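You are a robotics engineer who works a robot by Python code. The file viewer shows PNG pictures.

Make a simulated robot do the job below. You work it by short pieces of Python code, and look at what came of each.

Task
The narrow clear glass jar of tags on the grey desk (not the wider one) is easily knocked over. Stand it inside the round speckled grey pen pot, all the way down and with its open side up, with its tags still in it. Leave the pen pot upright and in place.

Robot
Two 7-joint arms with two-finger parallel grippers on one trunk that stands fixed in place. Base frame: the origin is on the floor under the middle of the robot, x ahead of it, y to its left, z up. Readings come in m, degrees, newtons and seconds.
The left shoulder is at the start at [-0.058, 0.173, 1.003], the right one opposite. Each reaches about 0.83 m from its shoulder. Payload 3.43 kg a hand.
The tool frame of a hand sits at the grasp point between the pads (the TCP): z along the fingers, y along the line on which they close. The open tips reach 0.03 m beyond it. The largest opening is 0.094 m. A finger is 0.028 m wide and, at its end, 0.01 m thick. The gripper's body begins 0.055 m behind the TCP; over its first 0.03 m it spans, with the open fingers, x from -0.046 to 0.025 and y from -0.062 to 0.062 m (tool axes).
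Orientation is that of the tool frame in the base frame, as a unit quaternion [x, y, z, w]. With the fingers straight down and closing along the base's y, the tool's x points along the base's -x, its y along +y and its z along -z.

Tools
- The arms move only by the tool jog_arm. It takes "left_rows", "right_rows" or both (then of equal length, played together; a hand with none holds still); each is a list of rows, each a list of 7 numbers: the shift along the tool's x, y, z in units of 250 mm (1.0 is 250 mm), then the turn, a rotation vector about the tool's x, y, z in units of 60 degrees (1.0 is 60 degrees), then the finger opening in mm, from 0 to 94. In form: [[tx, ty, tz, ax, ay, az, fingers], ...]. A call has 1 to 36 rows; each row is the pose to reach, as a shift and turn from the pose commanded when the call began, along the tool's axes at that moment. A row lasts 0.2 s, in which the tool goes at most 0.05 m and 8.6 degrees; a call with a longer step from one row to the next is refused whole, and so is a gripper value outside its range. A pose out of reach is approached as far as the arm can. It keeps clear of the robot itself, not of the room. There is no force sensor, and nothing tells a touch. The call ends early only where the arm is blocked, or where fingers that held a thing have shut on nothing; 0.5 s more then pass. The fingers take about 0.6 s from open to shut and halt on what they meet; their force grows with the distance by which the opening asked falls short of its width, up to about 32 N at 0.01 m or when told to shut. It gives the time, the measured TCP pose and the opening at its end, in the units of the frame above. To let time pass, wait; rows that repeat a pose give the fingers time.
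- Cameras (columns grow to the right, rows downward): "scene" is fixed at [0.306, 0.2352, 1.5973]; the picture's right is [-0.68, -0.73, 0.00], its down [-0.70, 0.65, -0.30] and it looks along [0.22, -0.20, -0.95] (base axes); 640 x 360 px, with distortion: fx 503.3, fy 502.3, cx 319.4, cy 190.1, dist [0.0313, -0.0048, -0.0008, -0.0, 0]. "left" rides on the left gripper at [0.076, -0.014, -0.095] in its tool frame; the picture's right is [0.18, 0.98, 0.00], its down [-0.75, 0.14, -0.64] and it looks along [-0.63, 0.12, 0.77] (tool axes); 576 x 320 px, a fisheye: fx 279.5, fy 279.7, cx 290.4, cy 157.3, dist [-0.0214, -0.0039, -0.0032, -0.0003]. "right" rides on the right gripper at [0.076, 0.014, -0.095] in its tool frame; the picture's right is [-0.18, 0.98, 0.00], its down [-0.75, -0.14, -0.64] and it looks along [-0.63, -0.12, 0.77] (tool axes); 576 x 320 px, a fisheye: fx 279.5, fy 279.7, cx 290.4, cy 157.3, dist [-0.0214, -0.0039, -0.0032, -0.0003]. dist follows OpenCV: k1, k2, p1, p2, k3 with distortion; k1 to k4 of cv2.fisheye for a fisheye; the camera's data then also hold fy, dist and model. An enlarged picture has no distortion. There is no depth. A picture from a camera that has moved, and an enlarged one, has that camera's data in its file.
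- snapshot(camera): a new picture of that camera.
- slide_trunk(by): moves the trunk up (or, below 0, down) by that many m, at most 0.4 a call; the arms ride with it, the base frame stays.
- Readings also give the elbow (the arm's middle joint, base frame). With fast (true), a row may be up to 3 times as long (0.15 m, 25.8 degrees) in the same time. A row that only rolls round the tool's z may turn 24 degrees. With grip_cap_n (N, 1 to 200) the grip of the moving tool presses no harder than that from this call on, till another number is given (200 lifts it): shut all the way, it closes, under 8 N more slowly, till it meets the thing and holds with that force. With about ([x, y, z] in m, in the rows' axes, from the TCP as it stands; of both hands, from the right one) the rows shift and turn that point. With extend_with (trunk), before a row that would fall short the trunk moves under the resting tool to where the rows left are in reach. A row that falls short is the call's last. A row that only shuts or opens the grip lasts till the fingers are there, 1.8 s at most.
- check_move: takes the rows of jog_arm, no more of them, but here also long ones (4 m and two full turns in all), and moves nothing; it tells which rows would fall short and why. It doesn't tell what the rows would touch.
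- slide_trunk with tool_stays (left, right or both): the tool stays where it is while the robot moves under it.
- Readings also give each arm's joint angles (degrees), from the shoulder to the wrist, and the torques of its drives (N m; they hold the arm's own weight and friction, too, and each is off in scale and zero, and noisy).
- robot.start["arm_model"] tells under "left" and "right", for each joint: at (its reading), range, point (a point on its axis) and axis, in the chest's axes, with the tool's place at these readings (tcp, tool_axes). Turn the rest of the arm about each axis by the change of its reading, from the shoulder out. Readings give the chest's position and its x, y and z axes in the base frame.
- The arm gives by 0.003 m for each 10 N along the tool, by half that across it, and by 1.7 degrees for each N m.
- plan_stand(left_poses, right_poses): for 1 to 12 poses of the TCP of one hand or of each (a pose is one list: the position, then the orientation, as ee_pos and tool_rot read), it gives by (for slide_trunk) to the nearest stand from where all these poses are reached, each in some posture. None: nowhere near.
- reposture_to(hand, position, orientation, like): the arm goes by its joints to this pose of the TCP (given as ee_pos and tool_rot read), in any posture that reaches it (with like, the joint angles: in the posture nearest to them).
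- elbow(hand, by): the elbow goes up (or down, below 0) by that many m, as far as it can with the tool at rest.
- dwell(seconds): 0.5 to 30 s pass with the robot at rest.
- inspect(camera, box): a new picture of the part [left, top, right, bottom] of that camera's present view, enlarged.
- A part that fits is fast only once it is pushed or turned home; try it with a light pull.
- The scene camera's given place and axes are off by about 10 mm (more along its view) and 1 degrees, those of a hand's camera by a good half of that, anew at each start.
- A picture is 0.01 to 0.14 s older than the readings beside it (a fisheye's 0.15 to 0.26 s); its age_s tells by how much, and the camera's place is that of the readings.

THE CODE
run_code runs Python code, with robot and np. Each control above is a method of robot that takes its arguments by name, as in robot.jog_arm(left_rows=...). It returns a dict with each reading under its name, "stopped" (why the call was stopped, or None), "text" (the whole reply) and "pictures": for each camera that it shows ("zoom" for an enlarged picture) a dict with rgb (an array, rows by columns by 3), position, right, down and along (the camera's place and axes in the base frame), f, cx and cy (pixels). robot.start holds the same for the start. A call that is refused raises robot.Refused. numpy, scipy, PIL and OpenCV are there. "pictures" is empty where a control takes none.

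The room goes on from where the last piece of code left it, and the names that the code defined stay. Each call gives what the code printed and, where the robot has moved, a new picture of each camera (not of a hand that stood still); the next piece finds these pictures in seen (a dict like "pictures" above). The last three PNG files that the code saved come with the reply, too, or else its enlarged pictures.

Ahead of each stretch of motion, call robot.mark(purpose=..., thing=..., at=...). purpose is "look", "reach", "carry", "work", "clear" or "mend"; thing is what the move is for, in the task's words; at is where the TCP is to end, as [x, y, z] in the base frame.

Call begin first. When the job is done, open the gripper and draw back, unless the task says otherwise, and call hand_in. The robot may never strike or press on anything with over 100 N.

Request:
begin()

```text
The code runs in /workdir/runs/start0.
clock: 0.0
left_ee_pos: [0.354, 0.3253, 0.9824]
left_tool_rot: [0.0, 1.0, 0.0, 0.0]
left_grip_width: 0.0939
left_joint angles: [6.8, 9.5, -2.4, 93.7, -19.5, 66.3, -4.3]
left_joint torques: [-3.65, -12.22, 1.82, -5.19, -0.08, 0.12, 0.06]
left_elbow: [0.0706, 0.2915, 1.2755]
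right_ee_pos: [0.2965, -0.0143, 1.0425]
right_tool_rot: [0.0, 1.0, 0.0, 0.0]
right_grip_width: 0.0942
right_joint angles: [-35.3, 14.5, 3.6, 98.6, -22.5, 74.4, 44.9]
right_joint torques: [-4.75, -9.07, 2.12, -4.83, 0.08, -0.03, 0.0]
right_elbow: [0.0792, -0.2127, 1.2976]
trunk travel left (down, up): [-0.28, 0.055]
chest position: [-0.0875, 0.0002, 1.0076]
chest axes: [[0.9897, 0.0004, -0.1429], [-0.0004, 1.0, 0.0], [0.1429, 0.0001, 0.9897]]
at 0 s; pictures: scene, right, left
```

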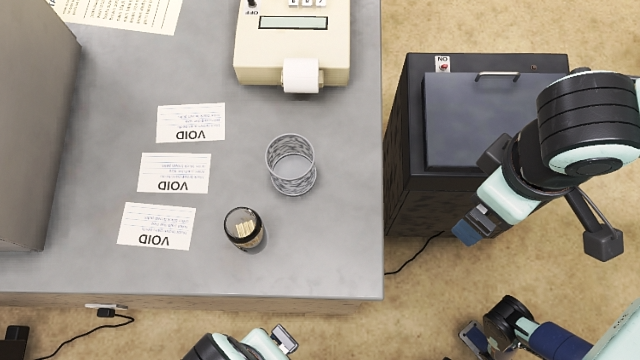

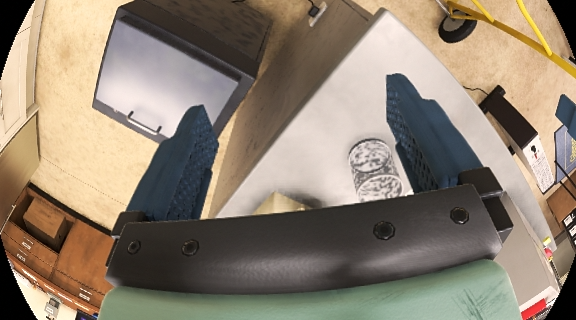

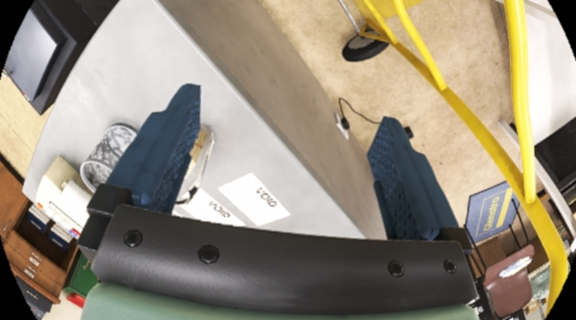

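```python
from PIL import Image
import cv2
print(robot.start.keys())
print(robot.start['arm_model'])
for k,p in robot.start['pictures'].items():
    print(k,{a:b for a,b in p.items() if a!='rgb'})
z1=robot.inspect(camera='scene',box=[200,180,300,270])
z2=robot.inspect(camera='scene',box=[240,115,340,205])
print(z1['text']); print({a:b for a,b in z1['pictures']['zoom'].items() if a!='rgb'}, z1['pictures']['zoom']['rgb'].shape)
```

```text
dict_keys(['stopped', 'text', 'clock', 'left_ee_pos', 'left_tool_rot', 'left_grip_width', 'left_joint angles', 'left_joint torques', 'left_elbow', 'right_ee_pos', 'right_tool_rot', 'right_grip_width', 'right_joint angles', 'right_joint torques', 'right_elbow', 'trunk travel left (down, up)', 'chest position', 'chest axes', 'pictures', 'arm_model'])
{'left': {'at': [6.79, 9.5, -2.41, 93.68, -19.53, 66.27, -4.31], 'range': [[-129.0, 129.0], [-84.0, 118.0], [-147.0, 147.0], [2.0, 147.0], [-164.0, 164.0], [-115.0, 115.0], [-172.0, 172.0]], 'point': [[0.03, 0.1192, -0.1485], [0.03, 0.1734, 0.0], [0.0458, 0.2079, 0.089], [0.1174, 0.2917, 0.2891], [0.2169, 0.3111, 0.2957], [0.4114, 0.325, 0.2415], [0.4214, 0.325, 0.1723]], 'axis': [[0.0, 0.3429, 0.9394], [-0.1183, 0.9328, -0.3405], [-0.1638, -0.3565, -0.9198], [-0.1593, 0.9297, -0.332], [-0.961, -0.069, 0.2678], [-0.0746, 0.9972, -0.0106], [-0.143, -0.0002, 0.9897]], 'slides': [False, False, False, False, False, False, False], 'tcp': [0.4407, 0.3251, 0.0387], 'tool_axes': [[-0.9897, -0.0002, -0.143], [-0.0003, 1.0, 0.0001], [0.143, 0.0002, -0.9897]]}, 'right': {'at': [-35.26, 14.47, 3.62, 98.58, -22.49, 74.43, 44.87], 'range': [[-129.0, 129.0], [-84.0, 118.0], [-147.0, 147.0], [2.0, 147.0], [-164.0, 164.0], [-115.0, 115.0], [-172.0, 172.0]], 'point': [[0.03, -0.1192, -0.1485], [0.03, -0.1734,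 0.0], [0.0497, -0.1924, 0.0928], [0.1225, -0.2134, 0.3083], [0.2016, -0.1521, 0.3258], [0.3461, -0.0145, 0.2918], [0.3561, -0.0145, 0.2225]], 'axis': [[0.0, 0.3429, -0.9394], [-0.5773, 0.7671, 0.28], [0.2041, -0.1965, 0.959], [-0.626, 0.727, 0.2822], [0.7138, 0.6798, -0.1681], [-0.6985, 0.7085, -0.1006], [0.1427, 0.0001, -0.9898]], 'slides': [False, False, False, False, False, False, False], 'tcp': [0.3754, -0.0145, 0.0889], 'tool_axes': [[-0.9898, -0.0003, -0.1427], [-0.0003, 1.0, 0.0001], [0.1427, 0.0001, -0.9898]]}}
scene {'position': array([0.306 , 0.2352, 1.5973]), 'right': array([-0.6784, -0.7347,  0.    ]), 'down': array([-0.701 ,  0.6473, -0.2994]), 'along': array([ 0.2199, -0.2031, -0.9541]), 'f': 503.3, 'cx': 319.4, 'cy': 190.1, 'fy': 502.3, 'dist': array([ 0.0313, -0.0048, -0.0008, -0.    ,  0.    ]), 'model': 'radial', 'age_s': 0.087}
right {'position': array([2.2070e-01, 9.0000e-04, 1.1375e+00]), 'right': array([1.835e-01, 9.830e-01, 7.000e-04]), 'down': array([ 0.7547, -0.1414,  0.6408]), 'along': array([ 0.6299, -0.117 , -0.7678]), 'f': 279.5, 'cx': 290.4, 'cy': 157.3, 'fy': 279.7, 'dist': array([-0.0214, -0.0039, -0.0032, -0.0003]), 'model': 'fisheye', 'age_s': 0.163}
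left {'position': array([0.2776, 0.3112, 1.0785]), 'right': array([-0.1848,  0.9828, -0.001 ]), 'down': array([0.7527, 0.1422, 0.6427]), 'along': array([ 0.6317,  0.1181, -0.7661]), 'f': 279.5, 'cx': 290.4, 'cy': 157.3, 'fy': 279.7, 'dist': array([-0.0214, -0.0039, -0.0032, -0.0003]), 'model': 'fisheye', 'age_s': 0.225}
3.98 times; it has an f, cx and cy of its own
{'position': array([0.306 , 0.2352, 1.5973]), 'right': array([-0.6784, -0.7347,  0.    ]), 'down': array([-0.701 ,  0.6473, -0.2994]), 'along': array([ 0.2199, -0.2031, -0.9541]), 'f': 2000.8, 'cx': 595.3, 'cy': 40.1, 'age_s': 0.087} (358, 640, 3)
at 0 s; pictures: 002_zoom.png, 003_zoom.png
```

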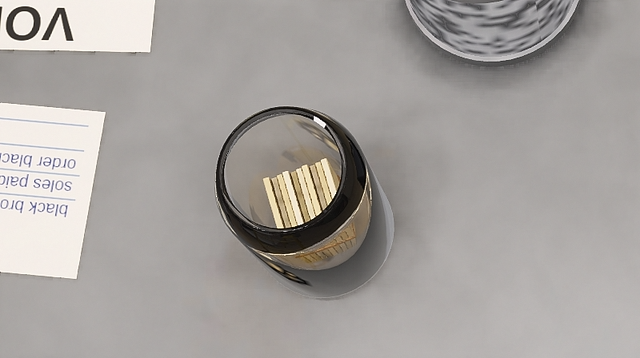

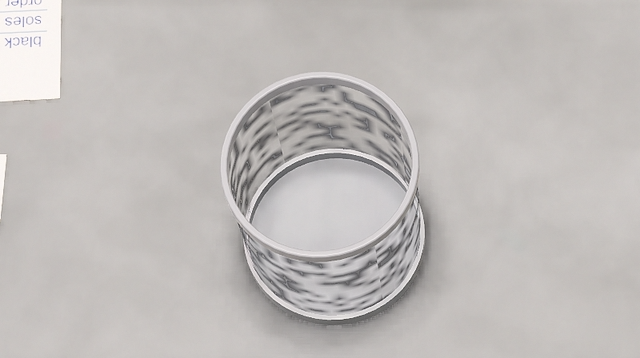

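```python
P0=robot.start['pictures']
for k in ['scene','left','right']:
    im=Image.fromarray(P0[k]['rgb']); im.resize((im.width*5//2,im.height*5//2),Image.LANCZOS).save(f'{k}_big.png')
```

```text
at 0 s; pictures: scene_big.png, left_big.png, right_big.png
```

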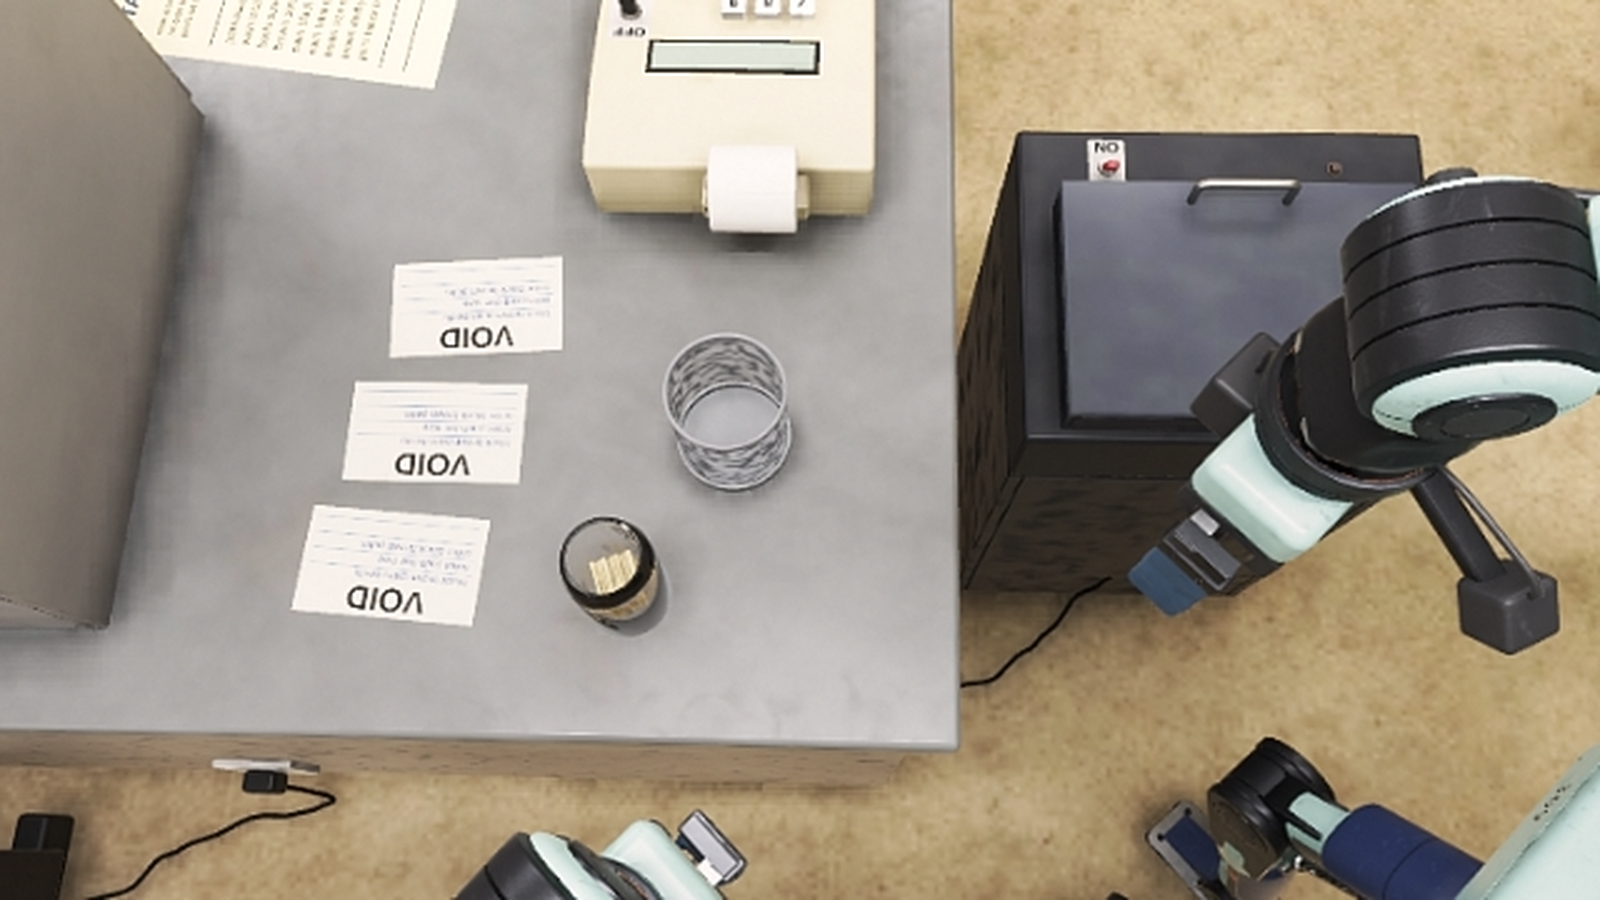

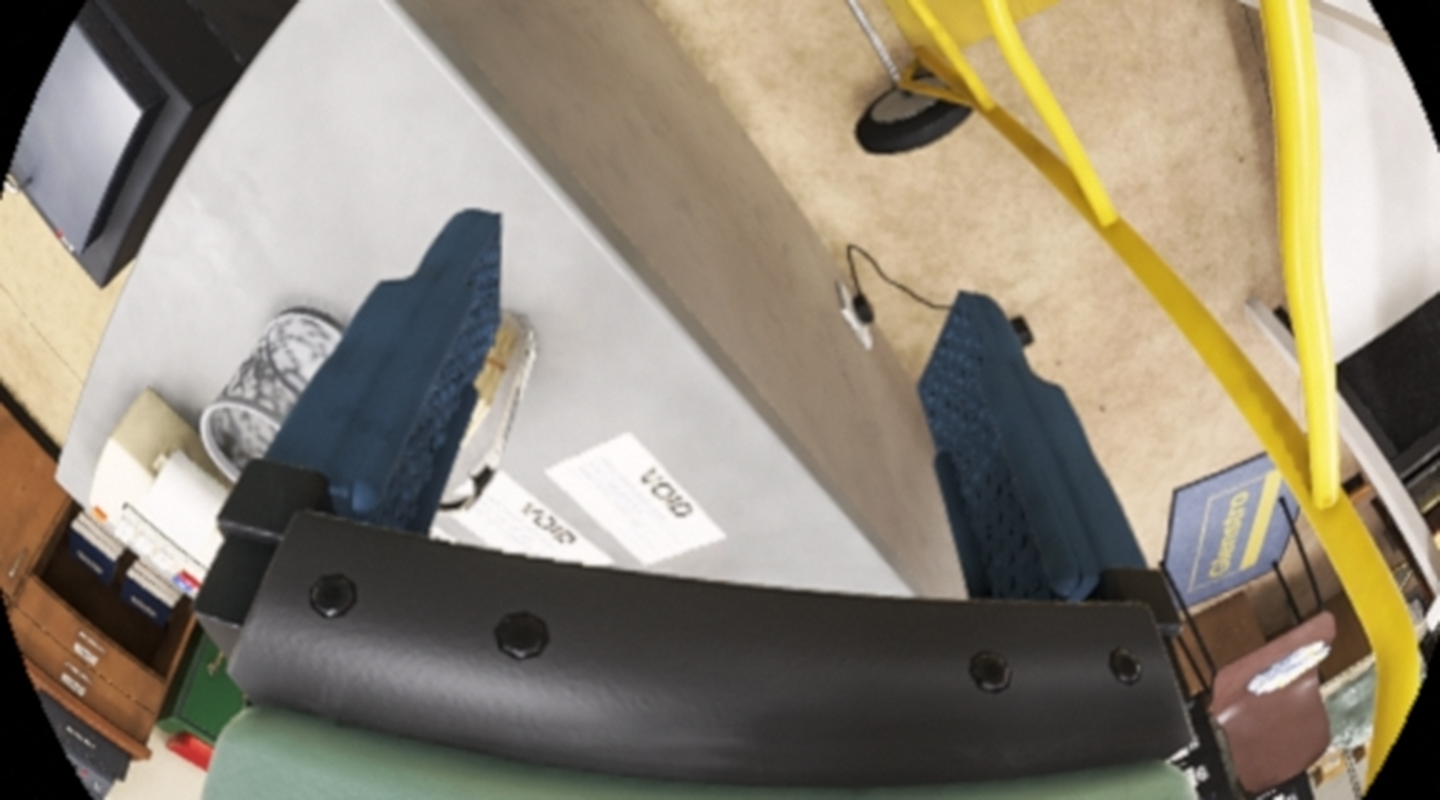

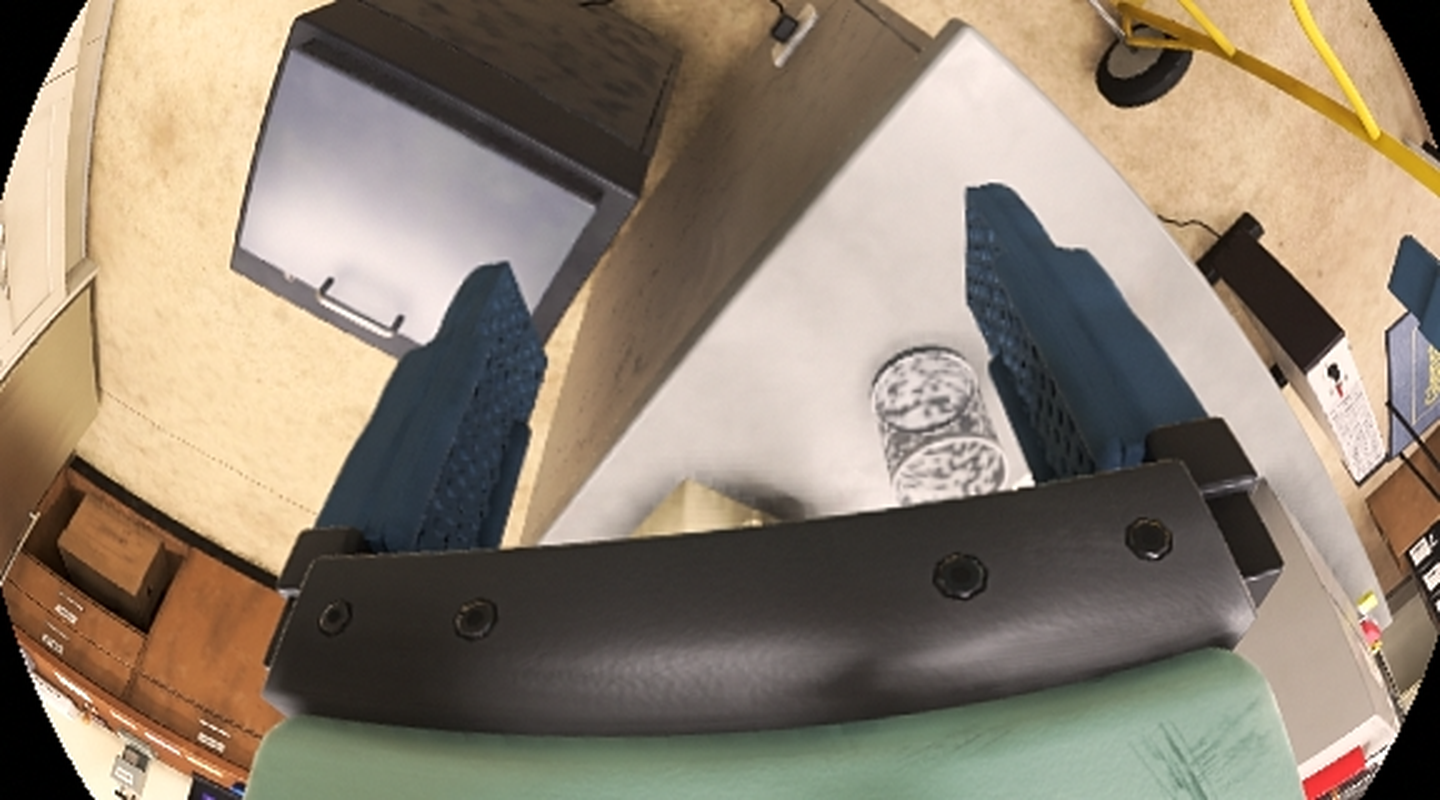

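```python
def ray(p,u,v):
    K=np.array([[p['f'],0,p['cx']],[0,p.get('fy',p['f']),p['cy']],[0,0,1.]])
    pt=np.array([[[u,v]]],float)
    m=p.get('model')
    if m=='fisheye': x,y=cv2.fisheye.undistortPoints(pt,K,np.array(p['dist']))[0,0]
    elif m: x,y=cv2.undistortPoints(pt,K,np.array(p['dist']))[0,0]
    else: x,y=(u-p['cx'])/p['f'],(v-p['cy'])/p['f']
    d=x*p['right']+y*p['down']+p['along']
    return np.array(p['position']),d/np.linalg.norm(d)
def proj(p,X):
    X=np.atleast_2d(X)-p['position']
    c=np.stack([X@p['right'],X@p['down'],X@p['along']],1)
    K=np.array([[p['f'],0,p['cx']],[0,p.get('fy',p['f']),p['cy']],[0,0,1.]])
    m=p.get('model')
    if m=='fisheye':
        r=np.hypot(c[:,0],c[:,1]); th=np.arctan2(r,c[:,2]); k=p['dist']
        td=th*(1+k[0]*th**2+k[1]*th**4+k[2]*th**6+k[3]*th**8)
        return np.stack([K[0,0]*td*c[:,0]/r+K[0,2],K[1,1]*td*c[:,1]/r+K[1,2]],1)
    if m: return cv2.projectPoints(c,np.zeros(3),np.zeros(3),K,np.array(p['dist']))[0][:,0]
    return np.stack([p['f']*c[:,0]/c[:,2]+p['cx'],p['f']*c[:,1]/c[:,2]+p['cy']],1)
def tri(*rs):
    A=np.zeros((3,3));b=np.zeros(3)
    for o,d in rs:
        M=np.eye(3)-np.outer(d,d);A+=M;b+=M@o
    X=np.linalg.solve(A,b)
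    return X,[float(np.linalg.norm(np.cross(X-o,d))) for o,d in rs]
def onz(p,u,v,z):
    o,d=ray(p,u,v); return o+d*(z-o[2])/d[2]
S,L,R=P0['scene'],P0['left'],P0['right']
f=lambda x:(x+.5)/2.5-.5
print('corner',tri(ray(S,f(958),f(748)),ray(R,f(960),f(20))))
for s,l in [((474,626),(631,432)),((291,611),(725,536)),((315,505),(646,565)),((490,519),(546,470))]:
    print(tri(ray(S,f(s[0]),f(s[1])),ray(L,f(l[0]),f(l[1]))))
zl=robot.inspect(camera='left',box=[140,110,300,230])['pictures']['zoom']
zr=robot.inspect(camera='right',box=[320,120,440,220])['pictures']['zoom']
zl2=robot.inspect(camera='left',box=[50,110,170,210])['pictures']['zoom']
```

```text
corner (array([0.29158565, 0.11028703, 0.77771691]), [0.0006499661013233627, 0.0006499661013233857])
(array([0.56627645, 0.29761691, 0.774289  ]), [0.009621033872890547, 0.009621033872890386])
(array([0.65381279, 0.37513756, 0.77536991]), [0.005291634341347458, 0.005291634341347324])
(array([0.70564402, 0.32285823, 0.77033631]), [0.007296980023957102, 0.007296980023957018])
(array([0.62219978, 0.24396462, 0.76290563]), [0.009707463398592206, 0.009707463398592171])
at 0 s; pictures: 004_zoom.png, 005_zoom.png, 006_zoom.png
```

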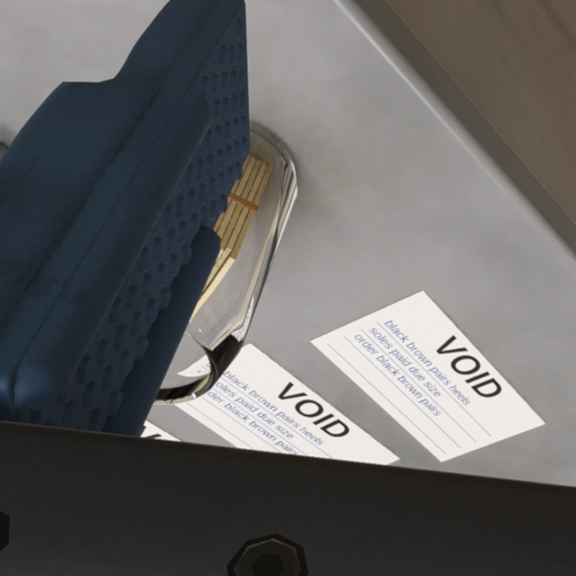

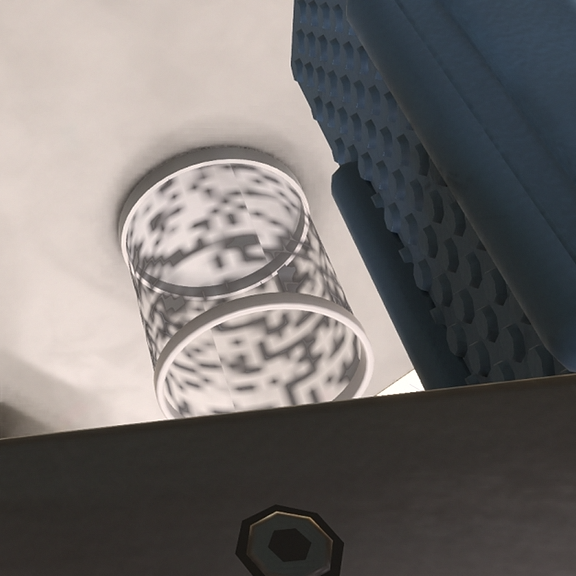

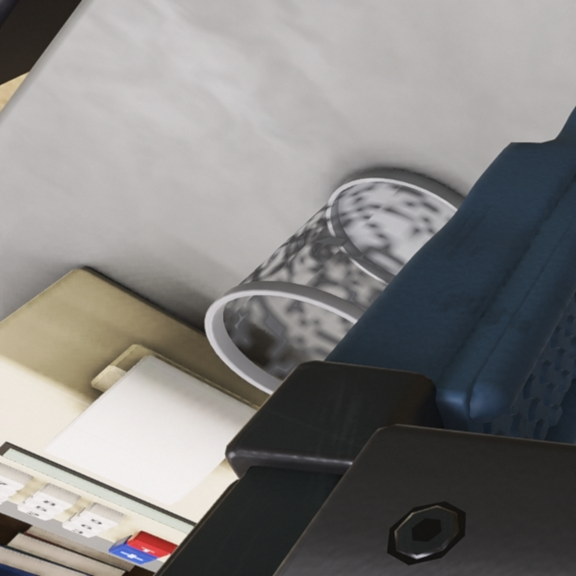

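```python
Z1=z1['pictures']['zoom'];Z2=z2['pictures']['zoom']
def circ(p,pts,z):
    X=np.array([onz(p,u,v,z) for u,v in pts])[:,:2]
    A=np.c_[2*X,np.ones(len(X))];s=np.linalg.lstsq(A,(X**2).sum(1),rcond=None)[0]
    return s[:2].round(4),round(float(np.sqrt(s[2]+s[0]**2+s[1]**2)),4)
print('pot bottom',circ(Z2,[(425,235),(333,323),(243,245),(400,295),(270,300)],0.775))
for z in [.85,.86,.87,.88,.89]: print('pot top',z,circ(Z2,[(221,165),(420,165),(320,72),(322,258)],z))
print('jar bottom',circ(Z1,[(394,230),(325,299),(372,280),(285,287)],0.775))
for z in [.86,.88,.9,.92,.94]: print('jar top',z,circ(Z1,[(218,168),(346,170),(283,106),(283,231)],z))
zj=robot.inspect(camera='scene',box=[215,200,275,260])['pictures']['zoom']
zp=robot.inspect(camera='scene',box=[256,130,326,200])['pictures']['zoom']
zlj=robot.inspect(camera='left',box=[150,118,240,208])['pictures']['zoom']
for n,z in [('a',zj),('b',zp),('c',zlj)]:
    im=Image.fromarray(z['rgb']); im.resize((im.width*2,im.height*2),Image.LANCZOS).save(n+'.png')
```

```text
pot bottom (array([0.547 , 0.0736]), 0.0397)
pot top 0.85 (array([0.5514, 0.0718]), 0.0398)
pot top 0.86 (array([0.5481, 0.074 ]), 0.0393)
pot top 0.87 (array([0.5448, 0.0762]), 0.0387)
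pot top 0.88 (array([0.5415, 0.0784]), 0.0382)
pot top 0.89 (array([0.5383, 0.0806]), 0.0377)
jar bottom (array([0.5101, 0.1998]), 0.0283)
jar top 0.86 (array([0.5191, 0.1998]), 0.0243)
jar top 0.88 (array([0.5133, 0.2008]), 0.0236)
jar top 0.9 (array([0.5076, 0.2017]), 0.023)
jar top 0.92 (array([0.5018, 0.2027]), 0.0223)
jar top 0.94 (array([0.496 , 0.2036]), 0.0217)
at 0 s; pictures: a.png, b.png, c.png
```

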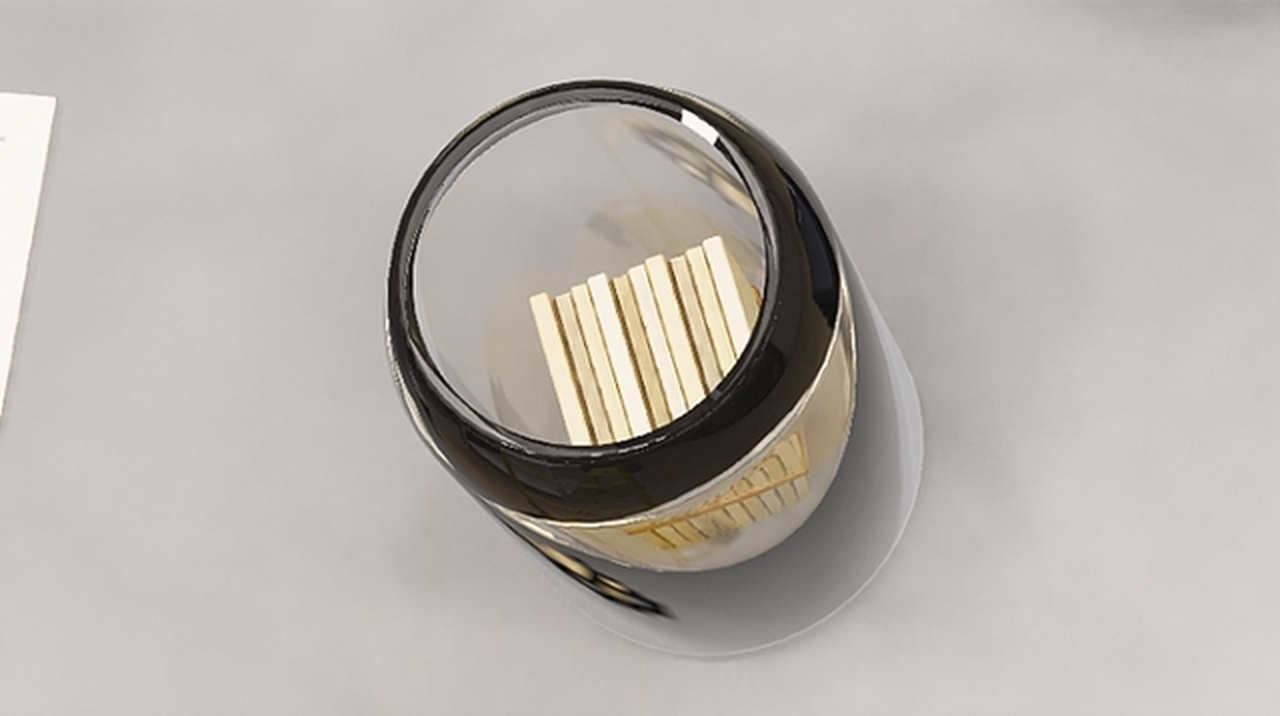

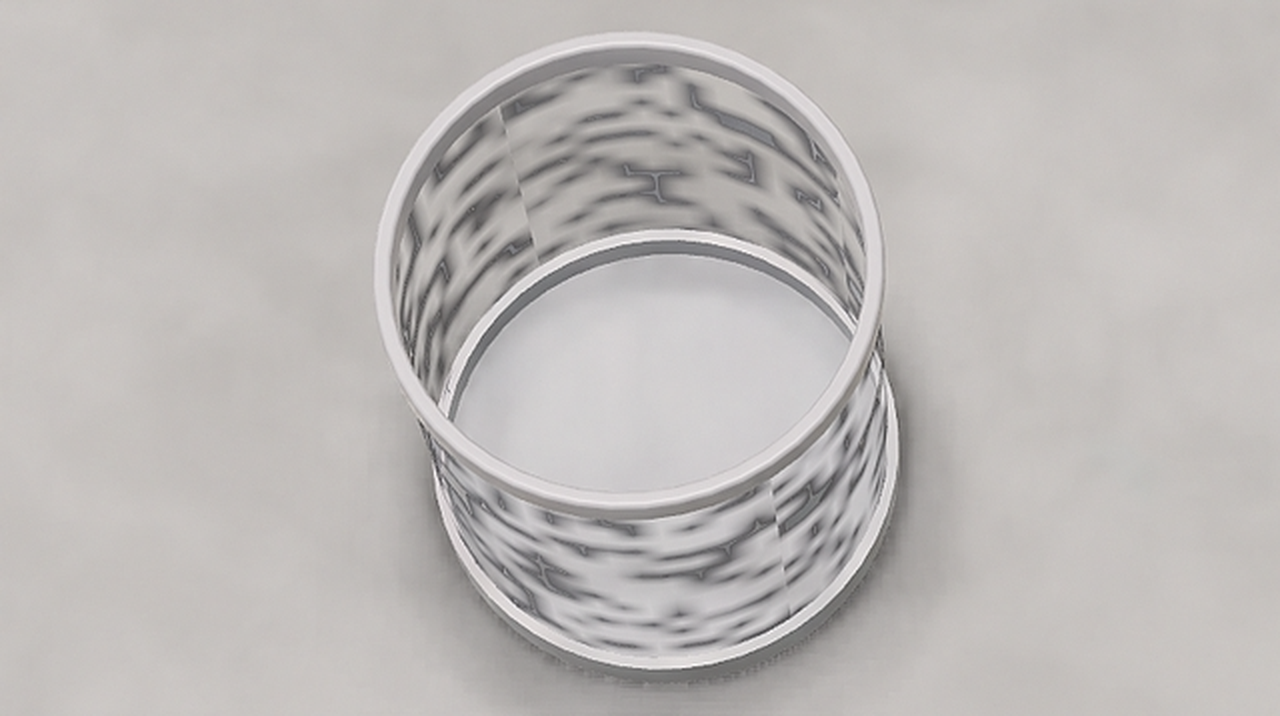

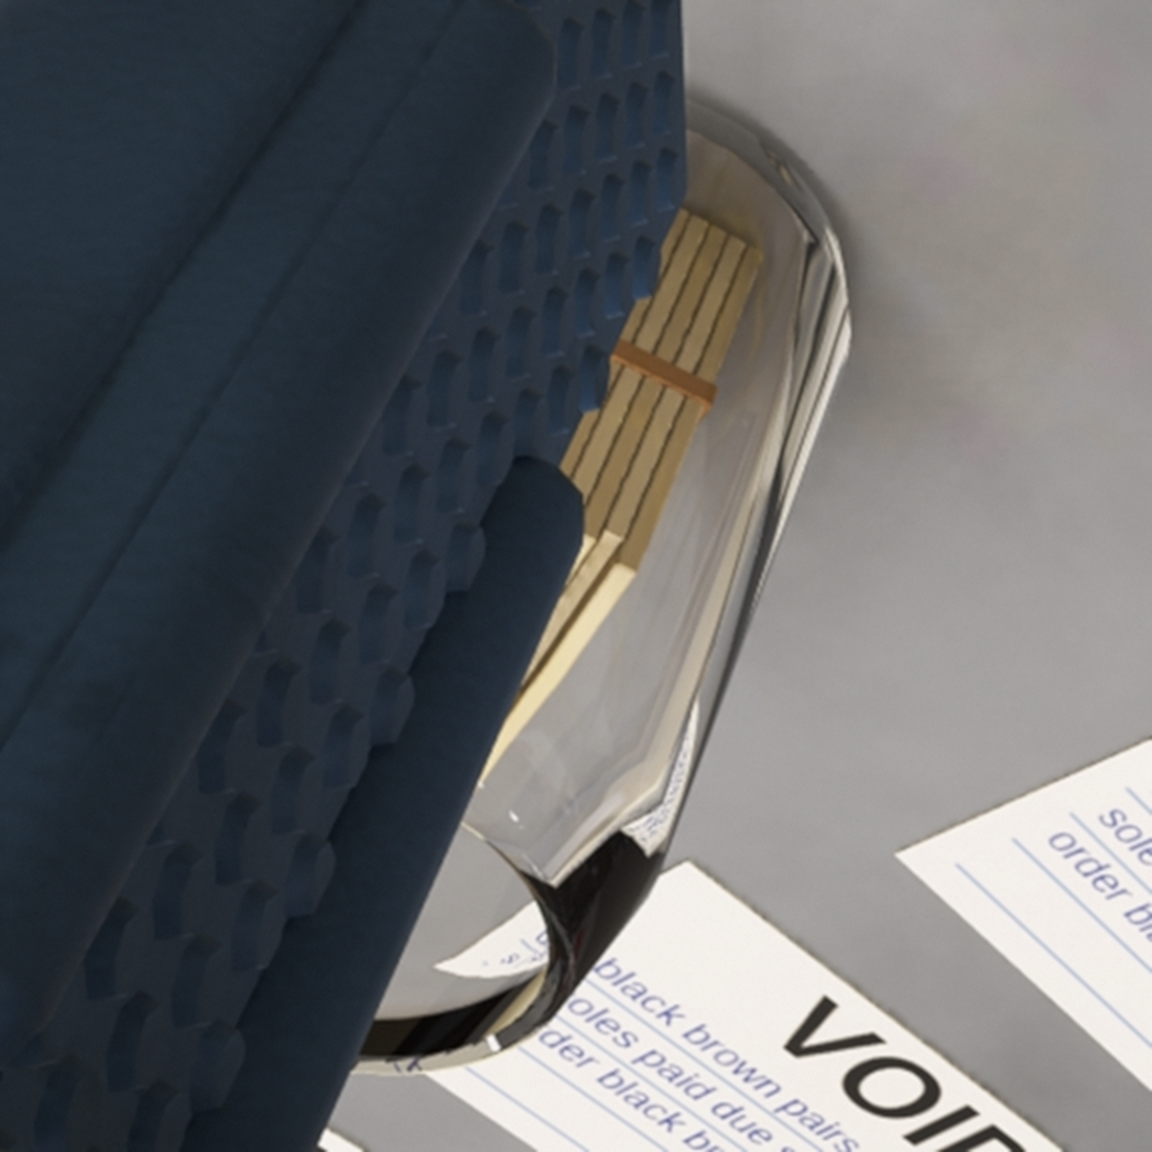

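```python
a=robot.inspect(camera='right',box=[476,180,576,320])
b=robot.inspect(camera='scene',box=[0,0,200,120])
c=robot.inspect(camera='left',box=[0,160,120,320])
```

```text
at 0 s; pictures: 010_zoom.png, 011_zoom.png, 012_zoom.png
```

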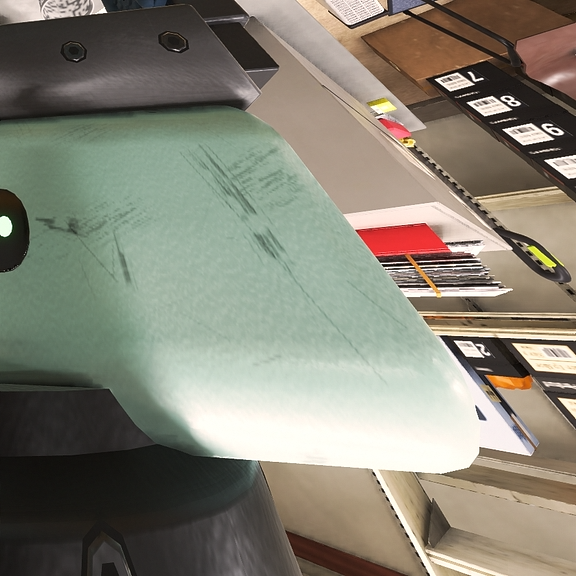

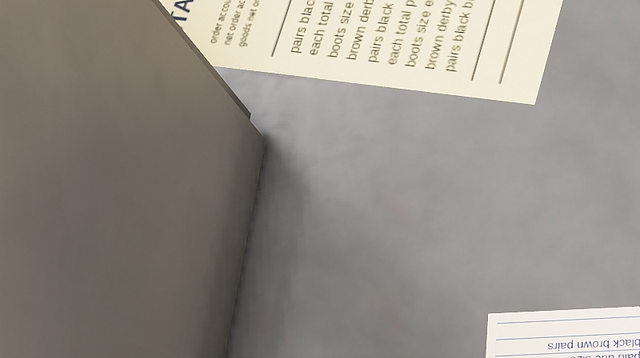

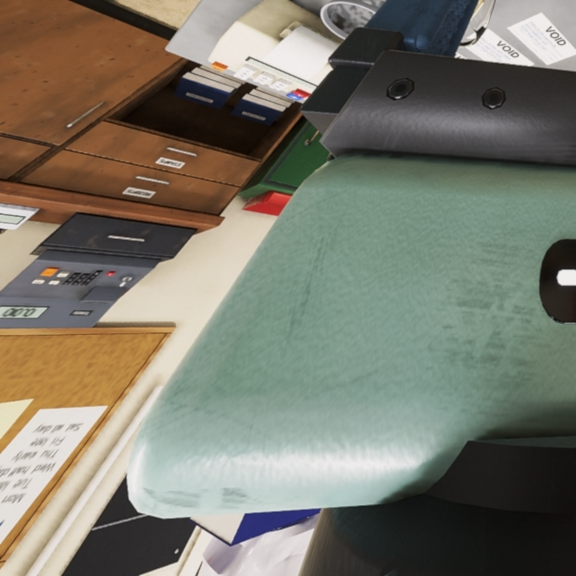

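```python
from scipy.spatial.transform import Rotation as Rot, Slerp
R0=Rot.from_quat([0,1,0,0])
def ori(yaw,tilt=0,roll=0):
    return Rot.from_euler('z',yaw,degrees=True)*Rot.from_euler('y',-tilt,degrees=True)*R0*Rot.from_euler('z',roll,degrees=True)
def row(p0,r0,p,r,g):
    return list(r0.inv().apply(np.array(p)-p0)/0.25)+list((r0.inv()*r).as_rotvec(degrees=True)/60)+[g]
pL=np.array(robot.start['left_ee_pos']); rL=Rot.from_quat(robot.start['left_tool_rot'])
for yaw,tilt in [(0,0),(-30,0),(-30,10),(-10,15)]:
    r=ori(yaw,tilt)
    pts=[[.51,.2,.96],[.51,.2,.905],[.51,.2,1.02],[.547,.074,1.02],[.547,.074,.905]]
    print(yaw,tilt,robot.check_move(left_rows=[row(pL,rL,p,r,94) for p in pts])['text'])
    print(robot.plan_stand(left_poses=[p+list(r.as_quat()) for p in pts])['text'])
```

```text
0 0 left hand would fall short: row 4, 5 (row 4: the arm is stretched; short by 0.072 m and 0.0 degrees; another posture of the arm reaches the last pose; with extend_with the robot looks for a place from which the rows are in reach)
by: None
-30 0 left hand would fall short: row 4, 5 (row 4: the arm is stretched; short by 0.074 m and 0.0 degrees; another posture of the arm reaches the last pose; with extend_with the robot looks for a place from which the rows are in reach)
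by: None
-30 10 every row is in reach
by: None
-10 15 every row is in reach
by: None
at 0 s; pictures: scene
```

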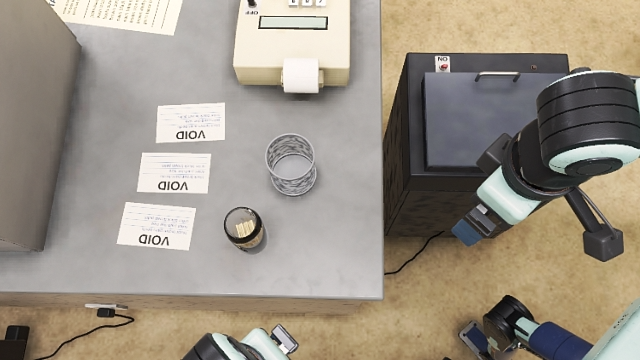

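```python
AM=robot.start['arm_model']
def fk(side,q,rd):
    m=AM[side]; T=np.eye(4); pts=[]
    for i in range(7):
        p=np.array(m['point'][i]);a=np.array(m['axis'][i]);a=a/np.linalg.norm(a)
        pts.append((T@np.r_[p,1])[:3])
        Rm=Rot.from_rotvec(a*np.radians(q[i]-m['at'][i])).as_matrix()
        Ti=np.eye(4);Ti[:3,:3]=Rm;Ti[:3,3]=p-Rm@p;T=T@Ti
    C=np.array(rd['chest axes']).T;c=np.array(rd['chest position'])
    return C@(T@np.r_[m['tcp'],1])[:3]+c, C@T[:3,:3]@np.array(m['tool_axes']).T, np.array(pts)@C.T+c
q=np.array(AM['left']['at'])
for e in [2,10,15,20,25,30,40,50,60,93]:
    qq=q.copy();qq[3]=e;_,_,pts=fk('left',qq,robot.start);print(e,np.linalg.norm(pts[5]-pts[1]).round(4))
for yaw,tilt,roll in [(0,0,0),(-10,5,0),(-10,10,0),(-10,20,0),(-10,90,180),(-40,90,180),(-10,90,0)]:
    r=ori(yaw,tilt,roll)
    for pts in ([[.51,.2,.905]],[[.547,.074,.905]],[[.547,.074,1.01]]):
        o=robot.plan_stand(left_poses=[p+[float(x) for x in r.as_quat()] for p in pts])
        print(yaw,tilt,roll,pts,o['text'],'|',robot.check_move(left_rows=[row(pL,rL,p,r,94) for p in pts])['text'])
```

```text
2 0.6211
10 0.6238
15 0.624
20 0.6229
25 0.6207
30 0.6173
40 0.6069
50 0.592
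60 0.5725
93 0.4786
0 0 0 [[0.51, 0.2, 0.905]] by: 0.0 | every row is in reach
0 0 0 [[0.547, 0.074, 0.905]] by: None | every row is in reach
0 0 0 [[0.547, 0.074, 1.01]] by: None | left hand would fall short: row 1 (row 1: the arm is stretched; short by 0.033 m and 0.0 degrees; the last pose is in reach with the trunk moved by 0.05 m; with extend_with the robot looks for a place from which the rows are in reach)
-10 5 0 [[0.51, 0.2, 0.905]] by: 0.0 | every row is in reach
-10 5 0 [[0.547, 0.074, 0.905]] by: None | every row is in reach
-10 5 0 [[0.547, 0.074, 1.01]] by: None | left hand would fall short: row 1 (row 1: the arm is stretched; short by 0.009 m and 0.0 degrees; the last pose is in reach with the trunk moved by 0.05 m; with extend_with the robot looks for a place from which the rows are in reach)
-10 10 0 [[0.51, 0.2, 0.905]] by: 0.0 | every row is in reach
-10 10 0 [[0.547, 0.074, 0.905]] by: 0.0 | every row is in reach
-10 10 0 [[0.547, 0.074, 1.01]] by: None | every row is in reach
-10 20 0 [[0.51, 0.2, 0.905]] by: 0.0 | every row is in reach
-10 20 0 [[0.547, 0.074, 0.905]] by: 0.0 | every row is in reach
-10 20 0 [[0.547, 0.074, 1.01]] by: 0.0 | every row is in reach
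-10 90 180 [[0.51, 0.2, 0.905]] by: 0.0 | every row is in reach
-10 90 180 [[0.547, 0.074, 0.905]] by: 0.0 | every row is in reach
-10 90 180 [[0.547, 0.074, 1.01]] by: 0.0 | every row is in reach
-40 90 180 [[0.51, 0.2, 0.905]] by: 0.0 | every row is in reach
-40 90 180 [[0.547, 0.074, 0.905]] by: 0.0 | every row is in reach
-40 90 180 [[0.547, 0.074, 1.01]] by: 0.0 | every row is in reach
-10 90 0 [[0.51, 0.2, 0.905]] by: 0.0 | every row is in reach
-10 90 0 [[0.547, 0.074, 0.905]] by: 0.0 | every row is in reach
-10 90 0 [[0.547, 0.074, 1.01]] by: 0.0 | every row is in reach
at 0 s; pictures: scene
```

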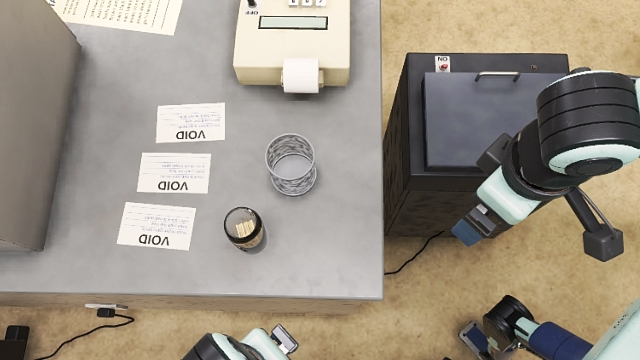

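```python
zc=robot.inspect(camera='scene',box=[105,145,225,255])['pictures']['zoom']
zf1=robot.inspect(camera='left',box=[90,70,240,220])['pictures']['zoom']
zf2=robot.inspect(camera='left',box=[340,100,490,250])['pictures']['zoom']
def save(n,z,s=2):
    im=Image.fromarray(z['rgb'] if isinstance(z,dict) else z); im.resize((int(im.width*s),int(im.height*s)),Image.LANCZOS).save(n+'.png')
save('a',zc);save('b',zf1);save('c',zf2)
print({a:b for a,b in zf1.items() if a!='rgb'})
```

```text
{'position': array([0.2776, 0.3112, 1.0785]), 'right': array([-0.1848,  0.9828, -0.001 ]), 'down': array([0.7527, 0.1422, 0.6427]), 'along': array([ 0.6317,  0.1181, -0.7661]), 'f': 766.9, 'cx': 715.9, 'cy': 334.5, 'age_s': 0.225}
at 0 s; pictures: a.png, b.png, c.png
```

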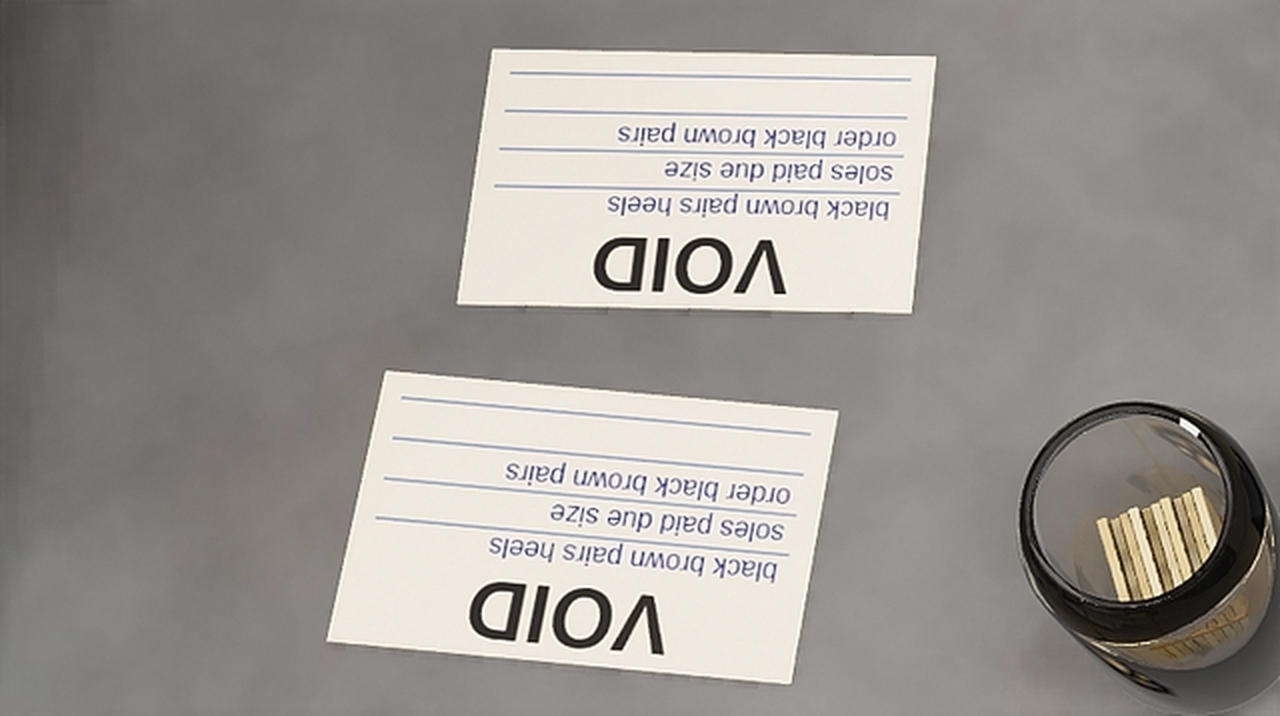

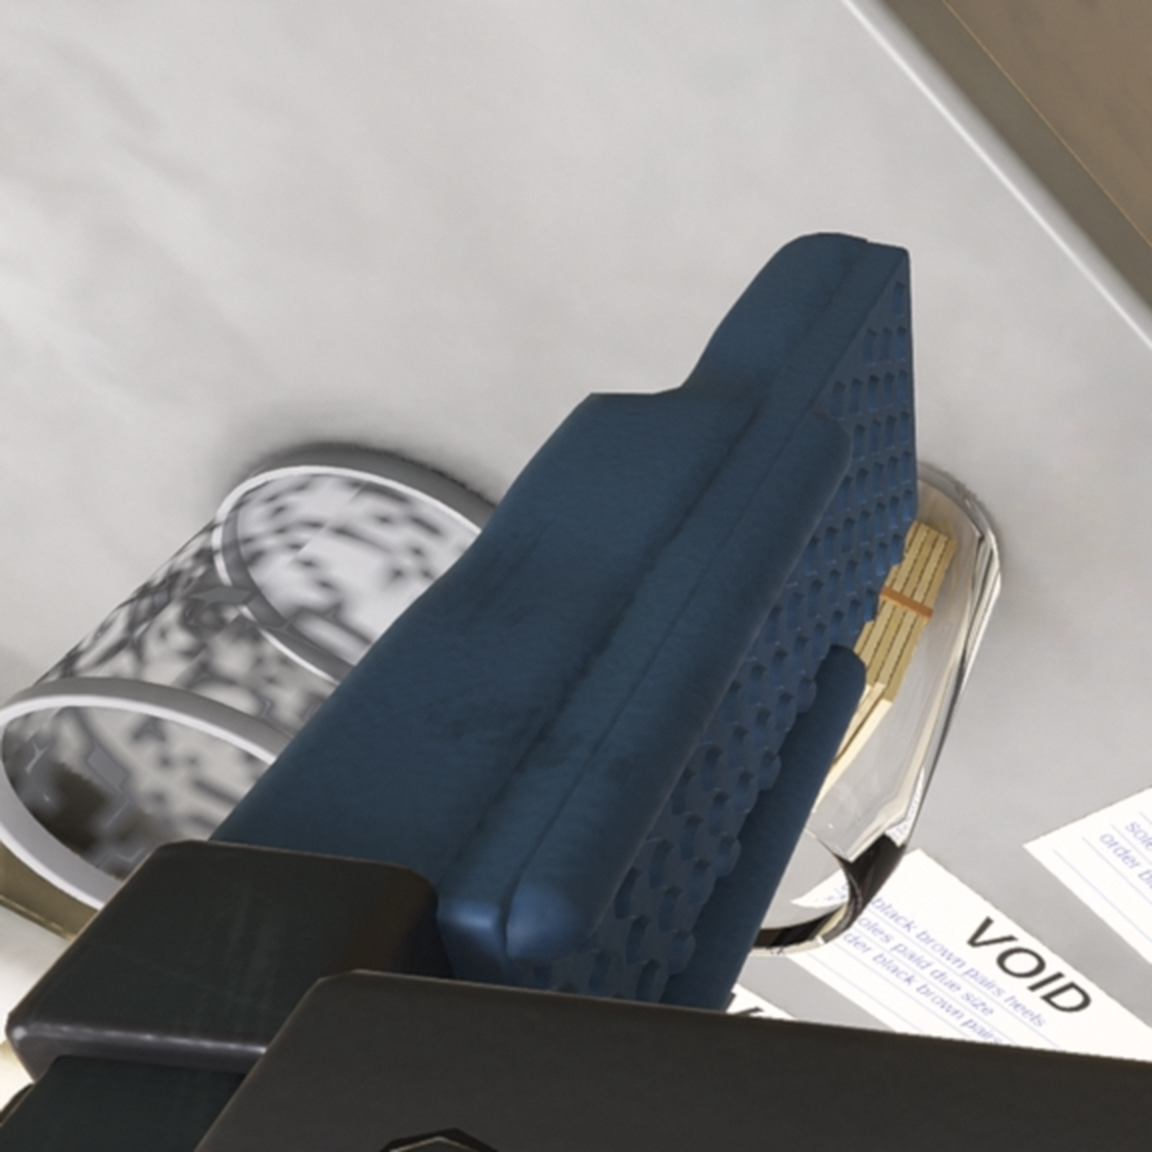

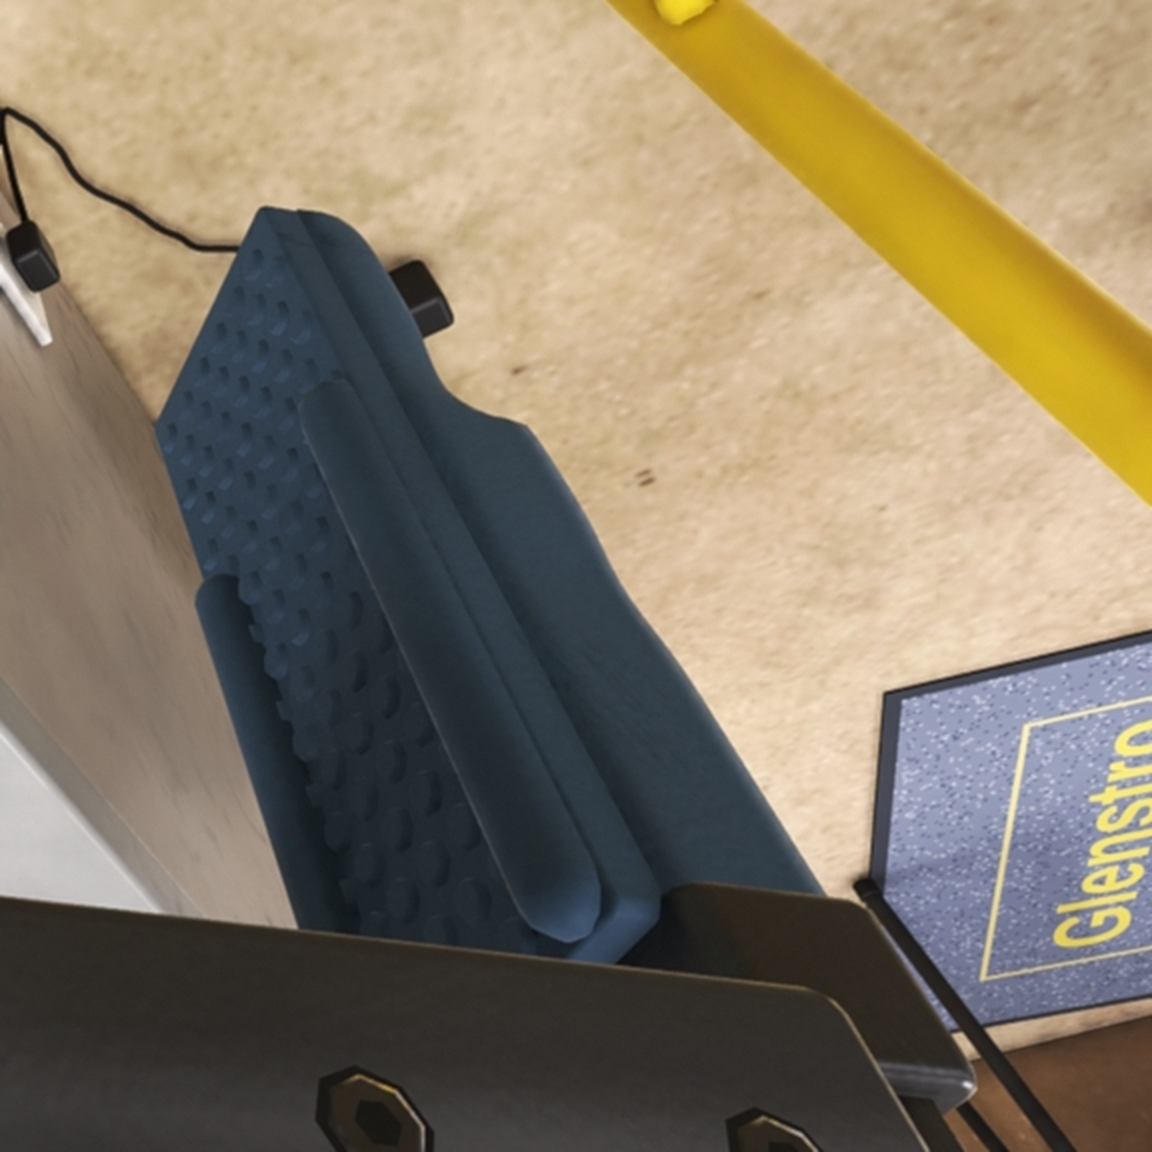

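```python
h=lambda pts,s=2:[((u+.5)/s-.5,(v+.5)/s-.5) for u,v in pts]
for z,pts,y in [(zf1,[(909,250),(918,512)],-.047),(zf2,[(260,207),(154,428)],.047)]:
    for u,v in h(pts):
        o,d=ray(z,u,v);o=rL.inv().apply(o-pL);d=rL.inv().apply(d)
        print((o+d*(y-o[1])/d[1]).round(4),(o+d*(.03-o[2])/d[2]).round(4))
save('a',zr);save('b',zl2)
zm=robot.inspect(camera='scene',box=[220,40,400,130])['pictures']['zoom'];save('c',zm)
```

```text
[ 0.0136 -0.047   0.0249] [ 0.0109 -0.0484  0.03  ]
[-0.0133 -0.047   0.025 ] [-0.017  -0.0484  0.03  ]
[0.0138 0.047  0.0241] [0.0107 0.05   0.03  ]
[-0.0128  0.047   0.0242] [-0.0171  0.05    0.03  ]
at 0 s; pictures: a.png, b.png, c.png
```

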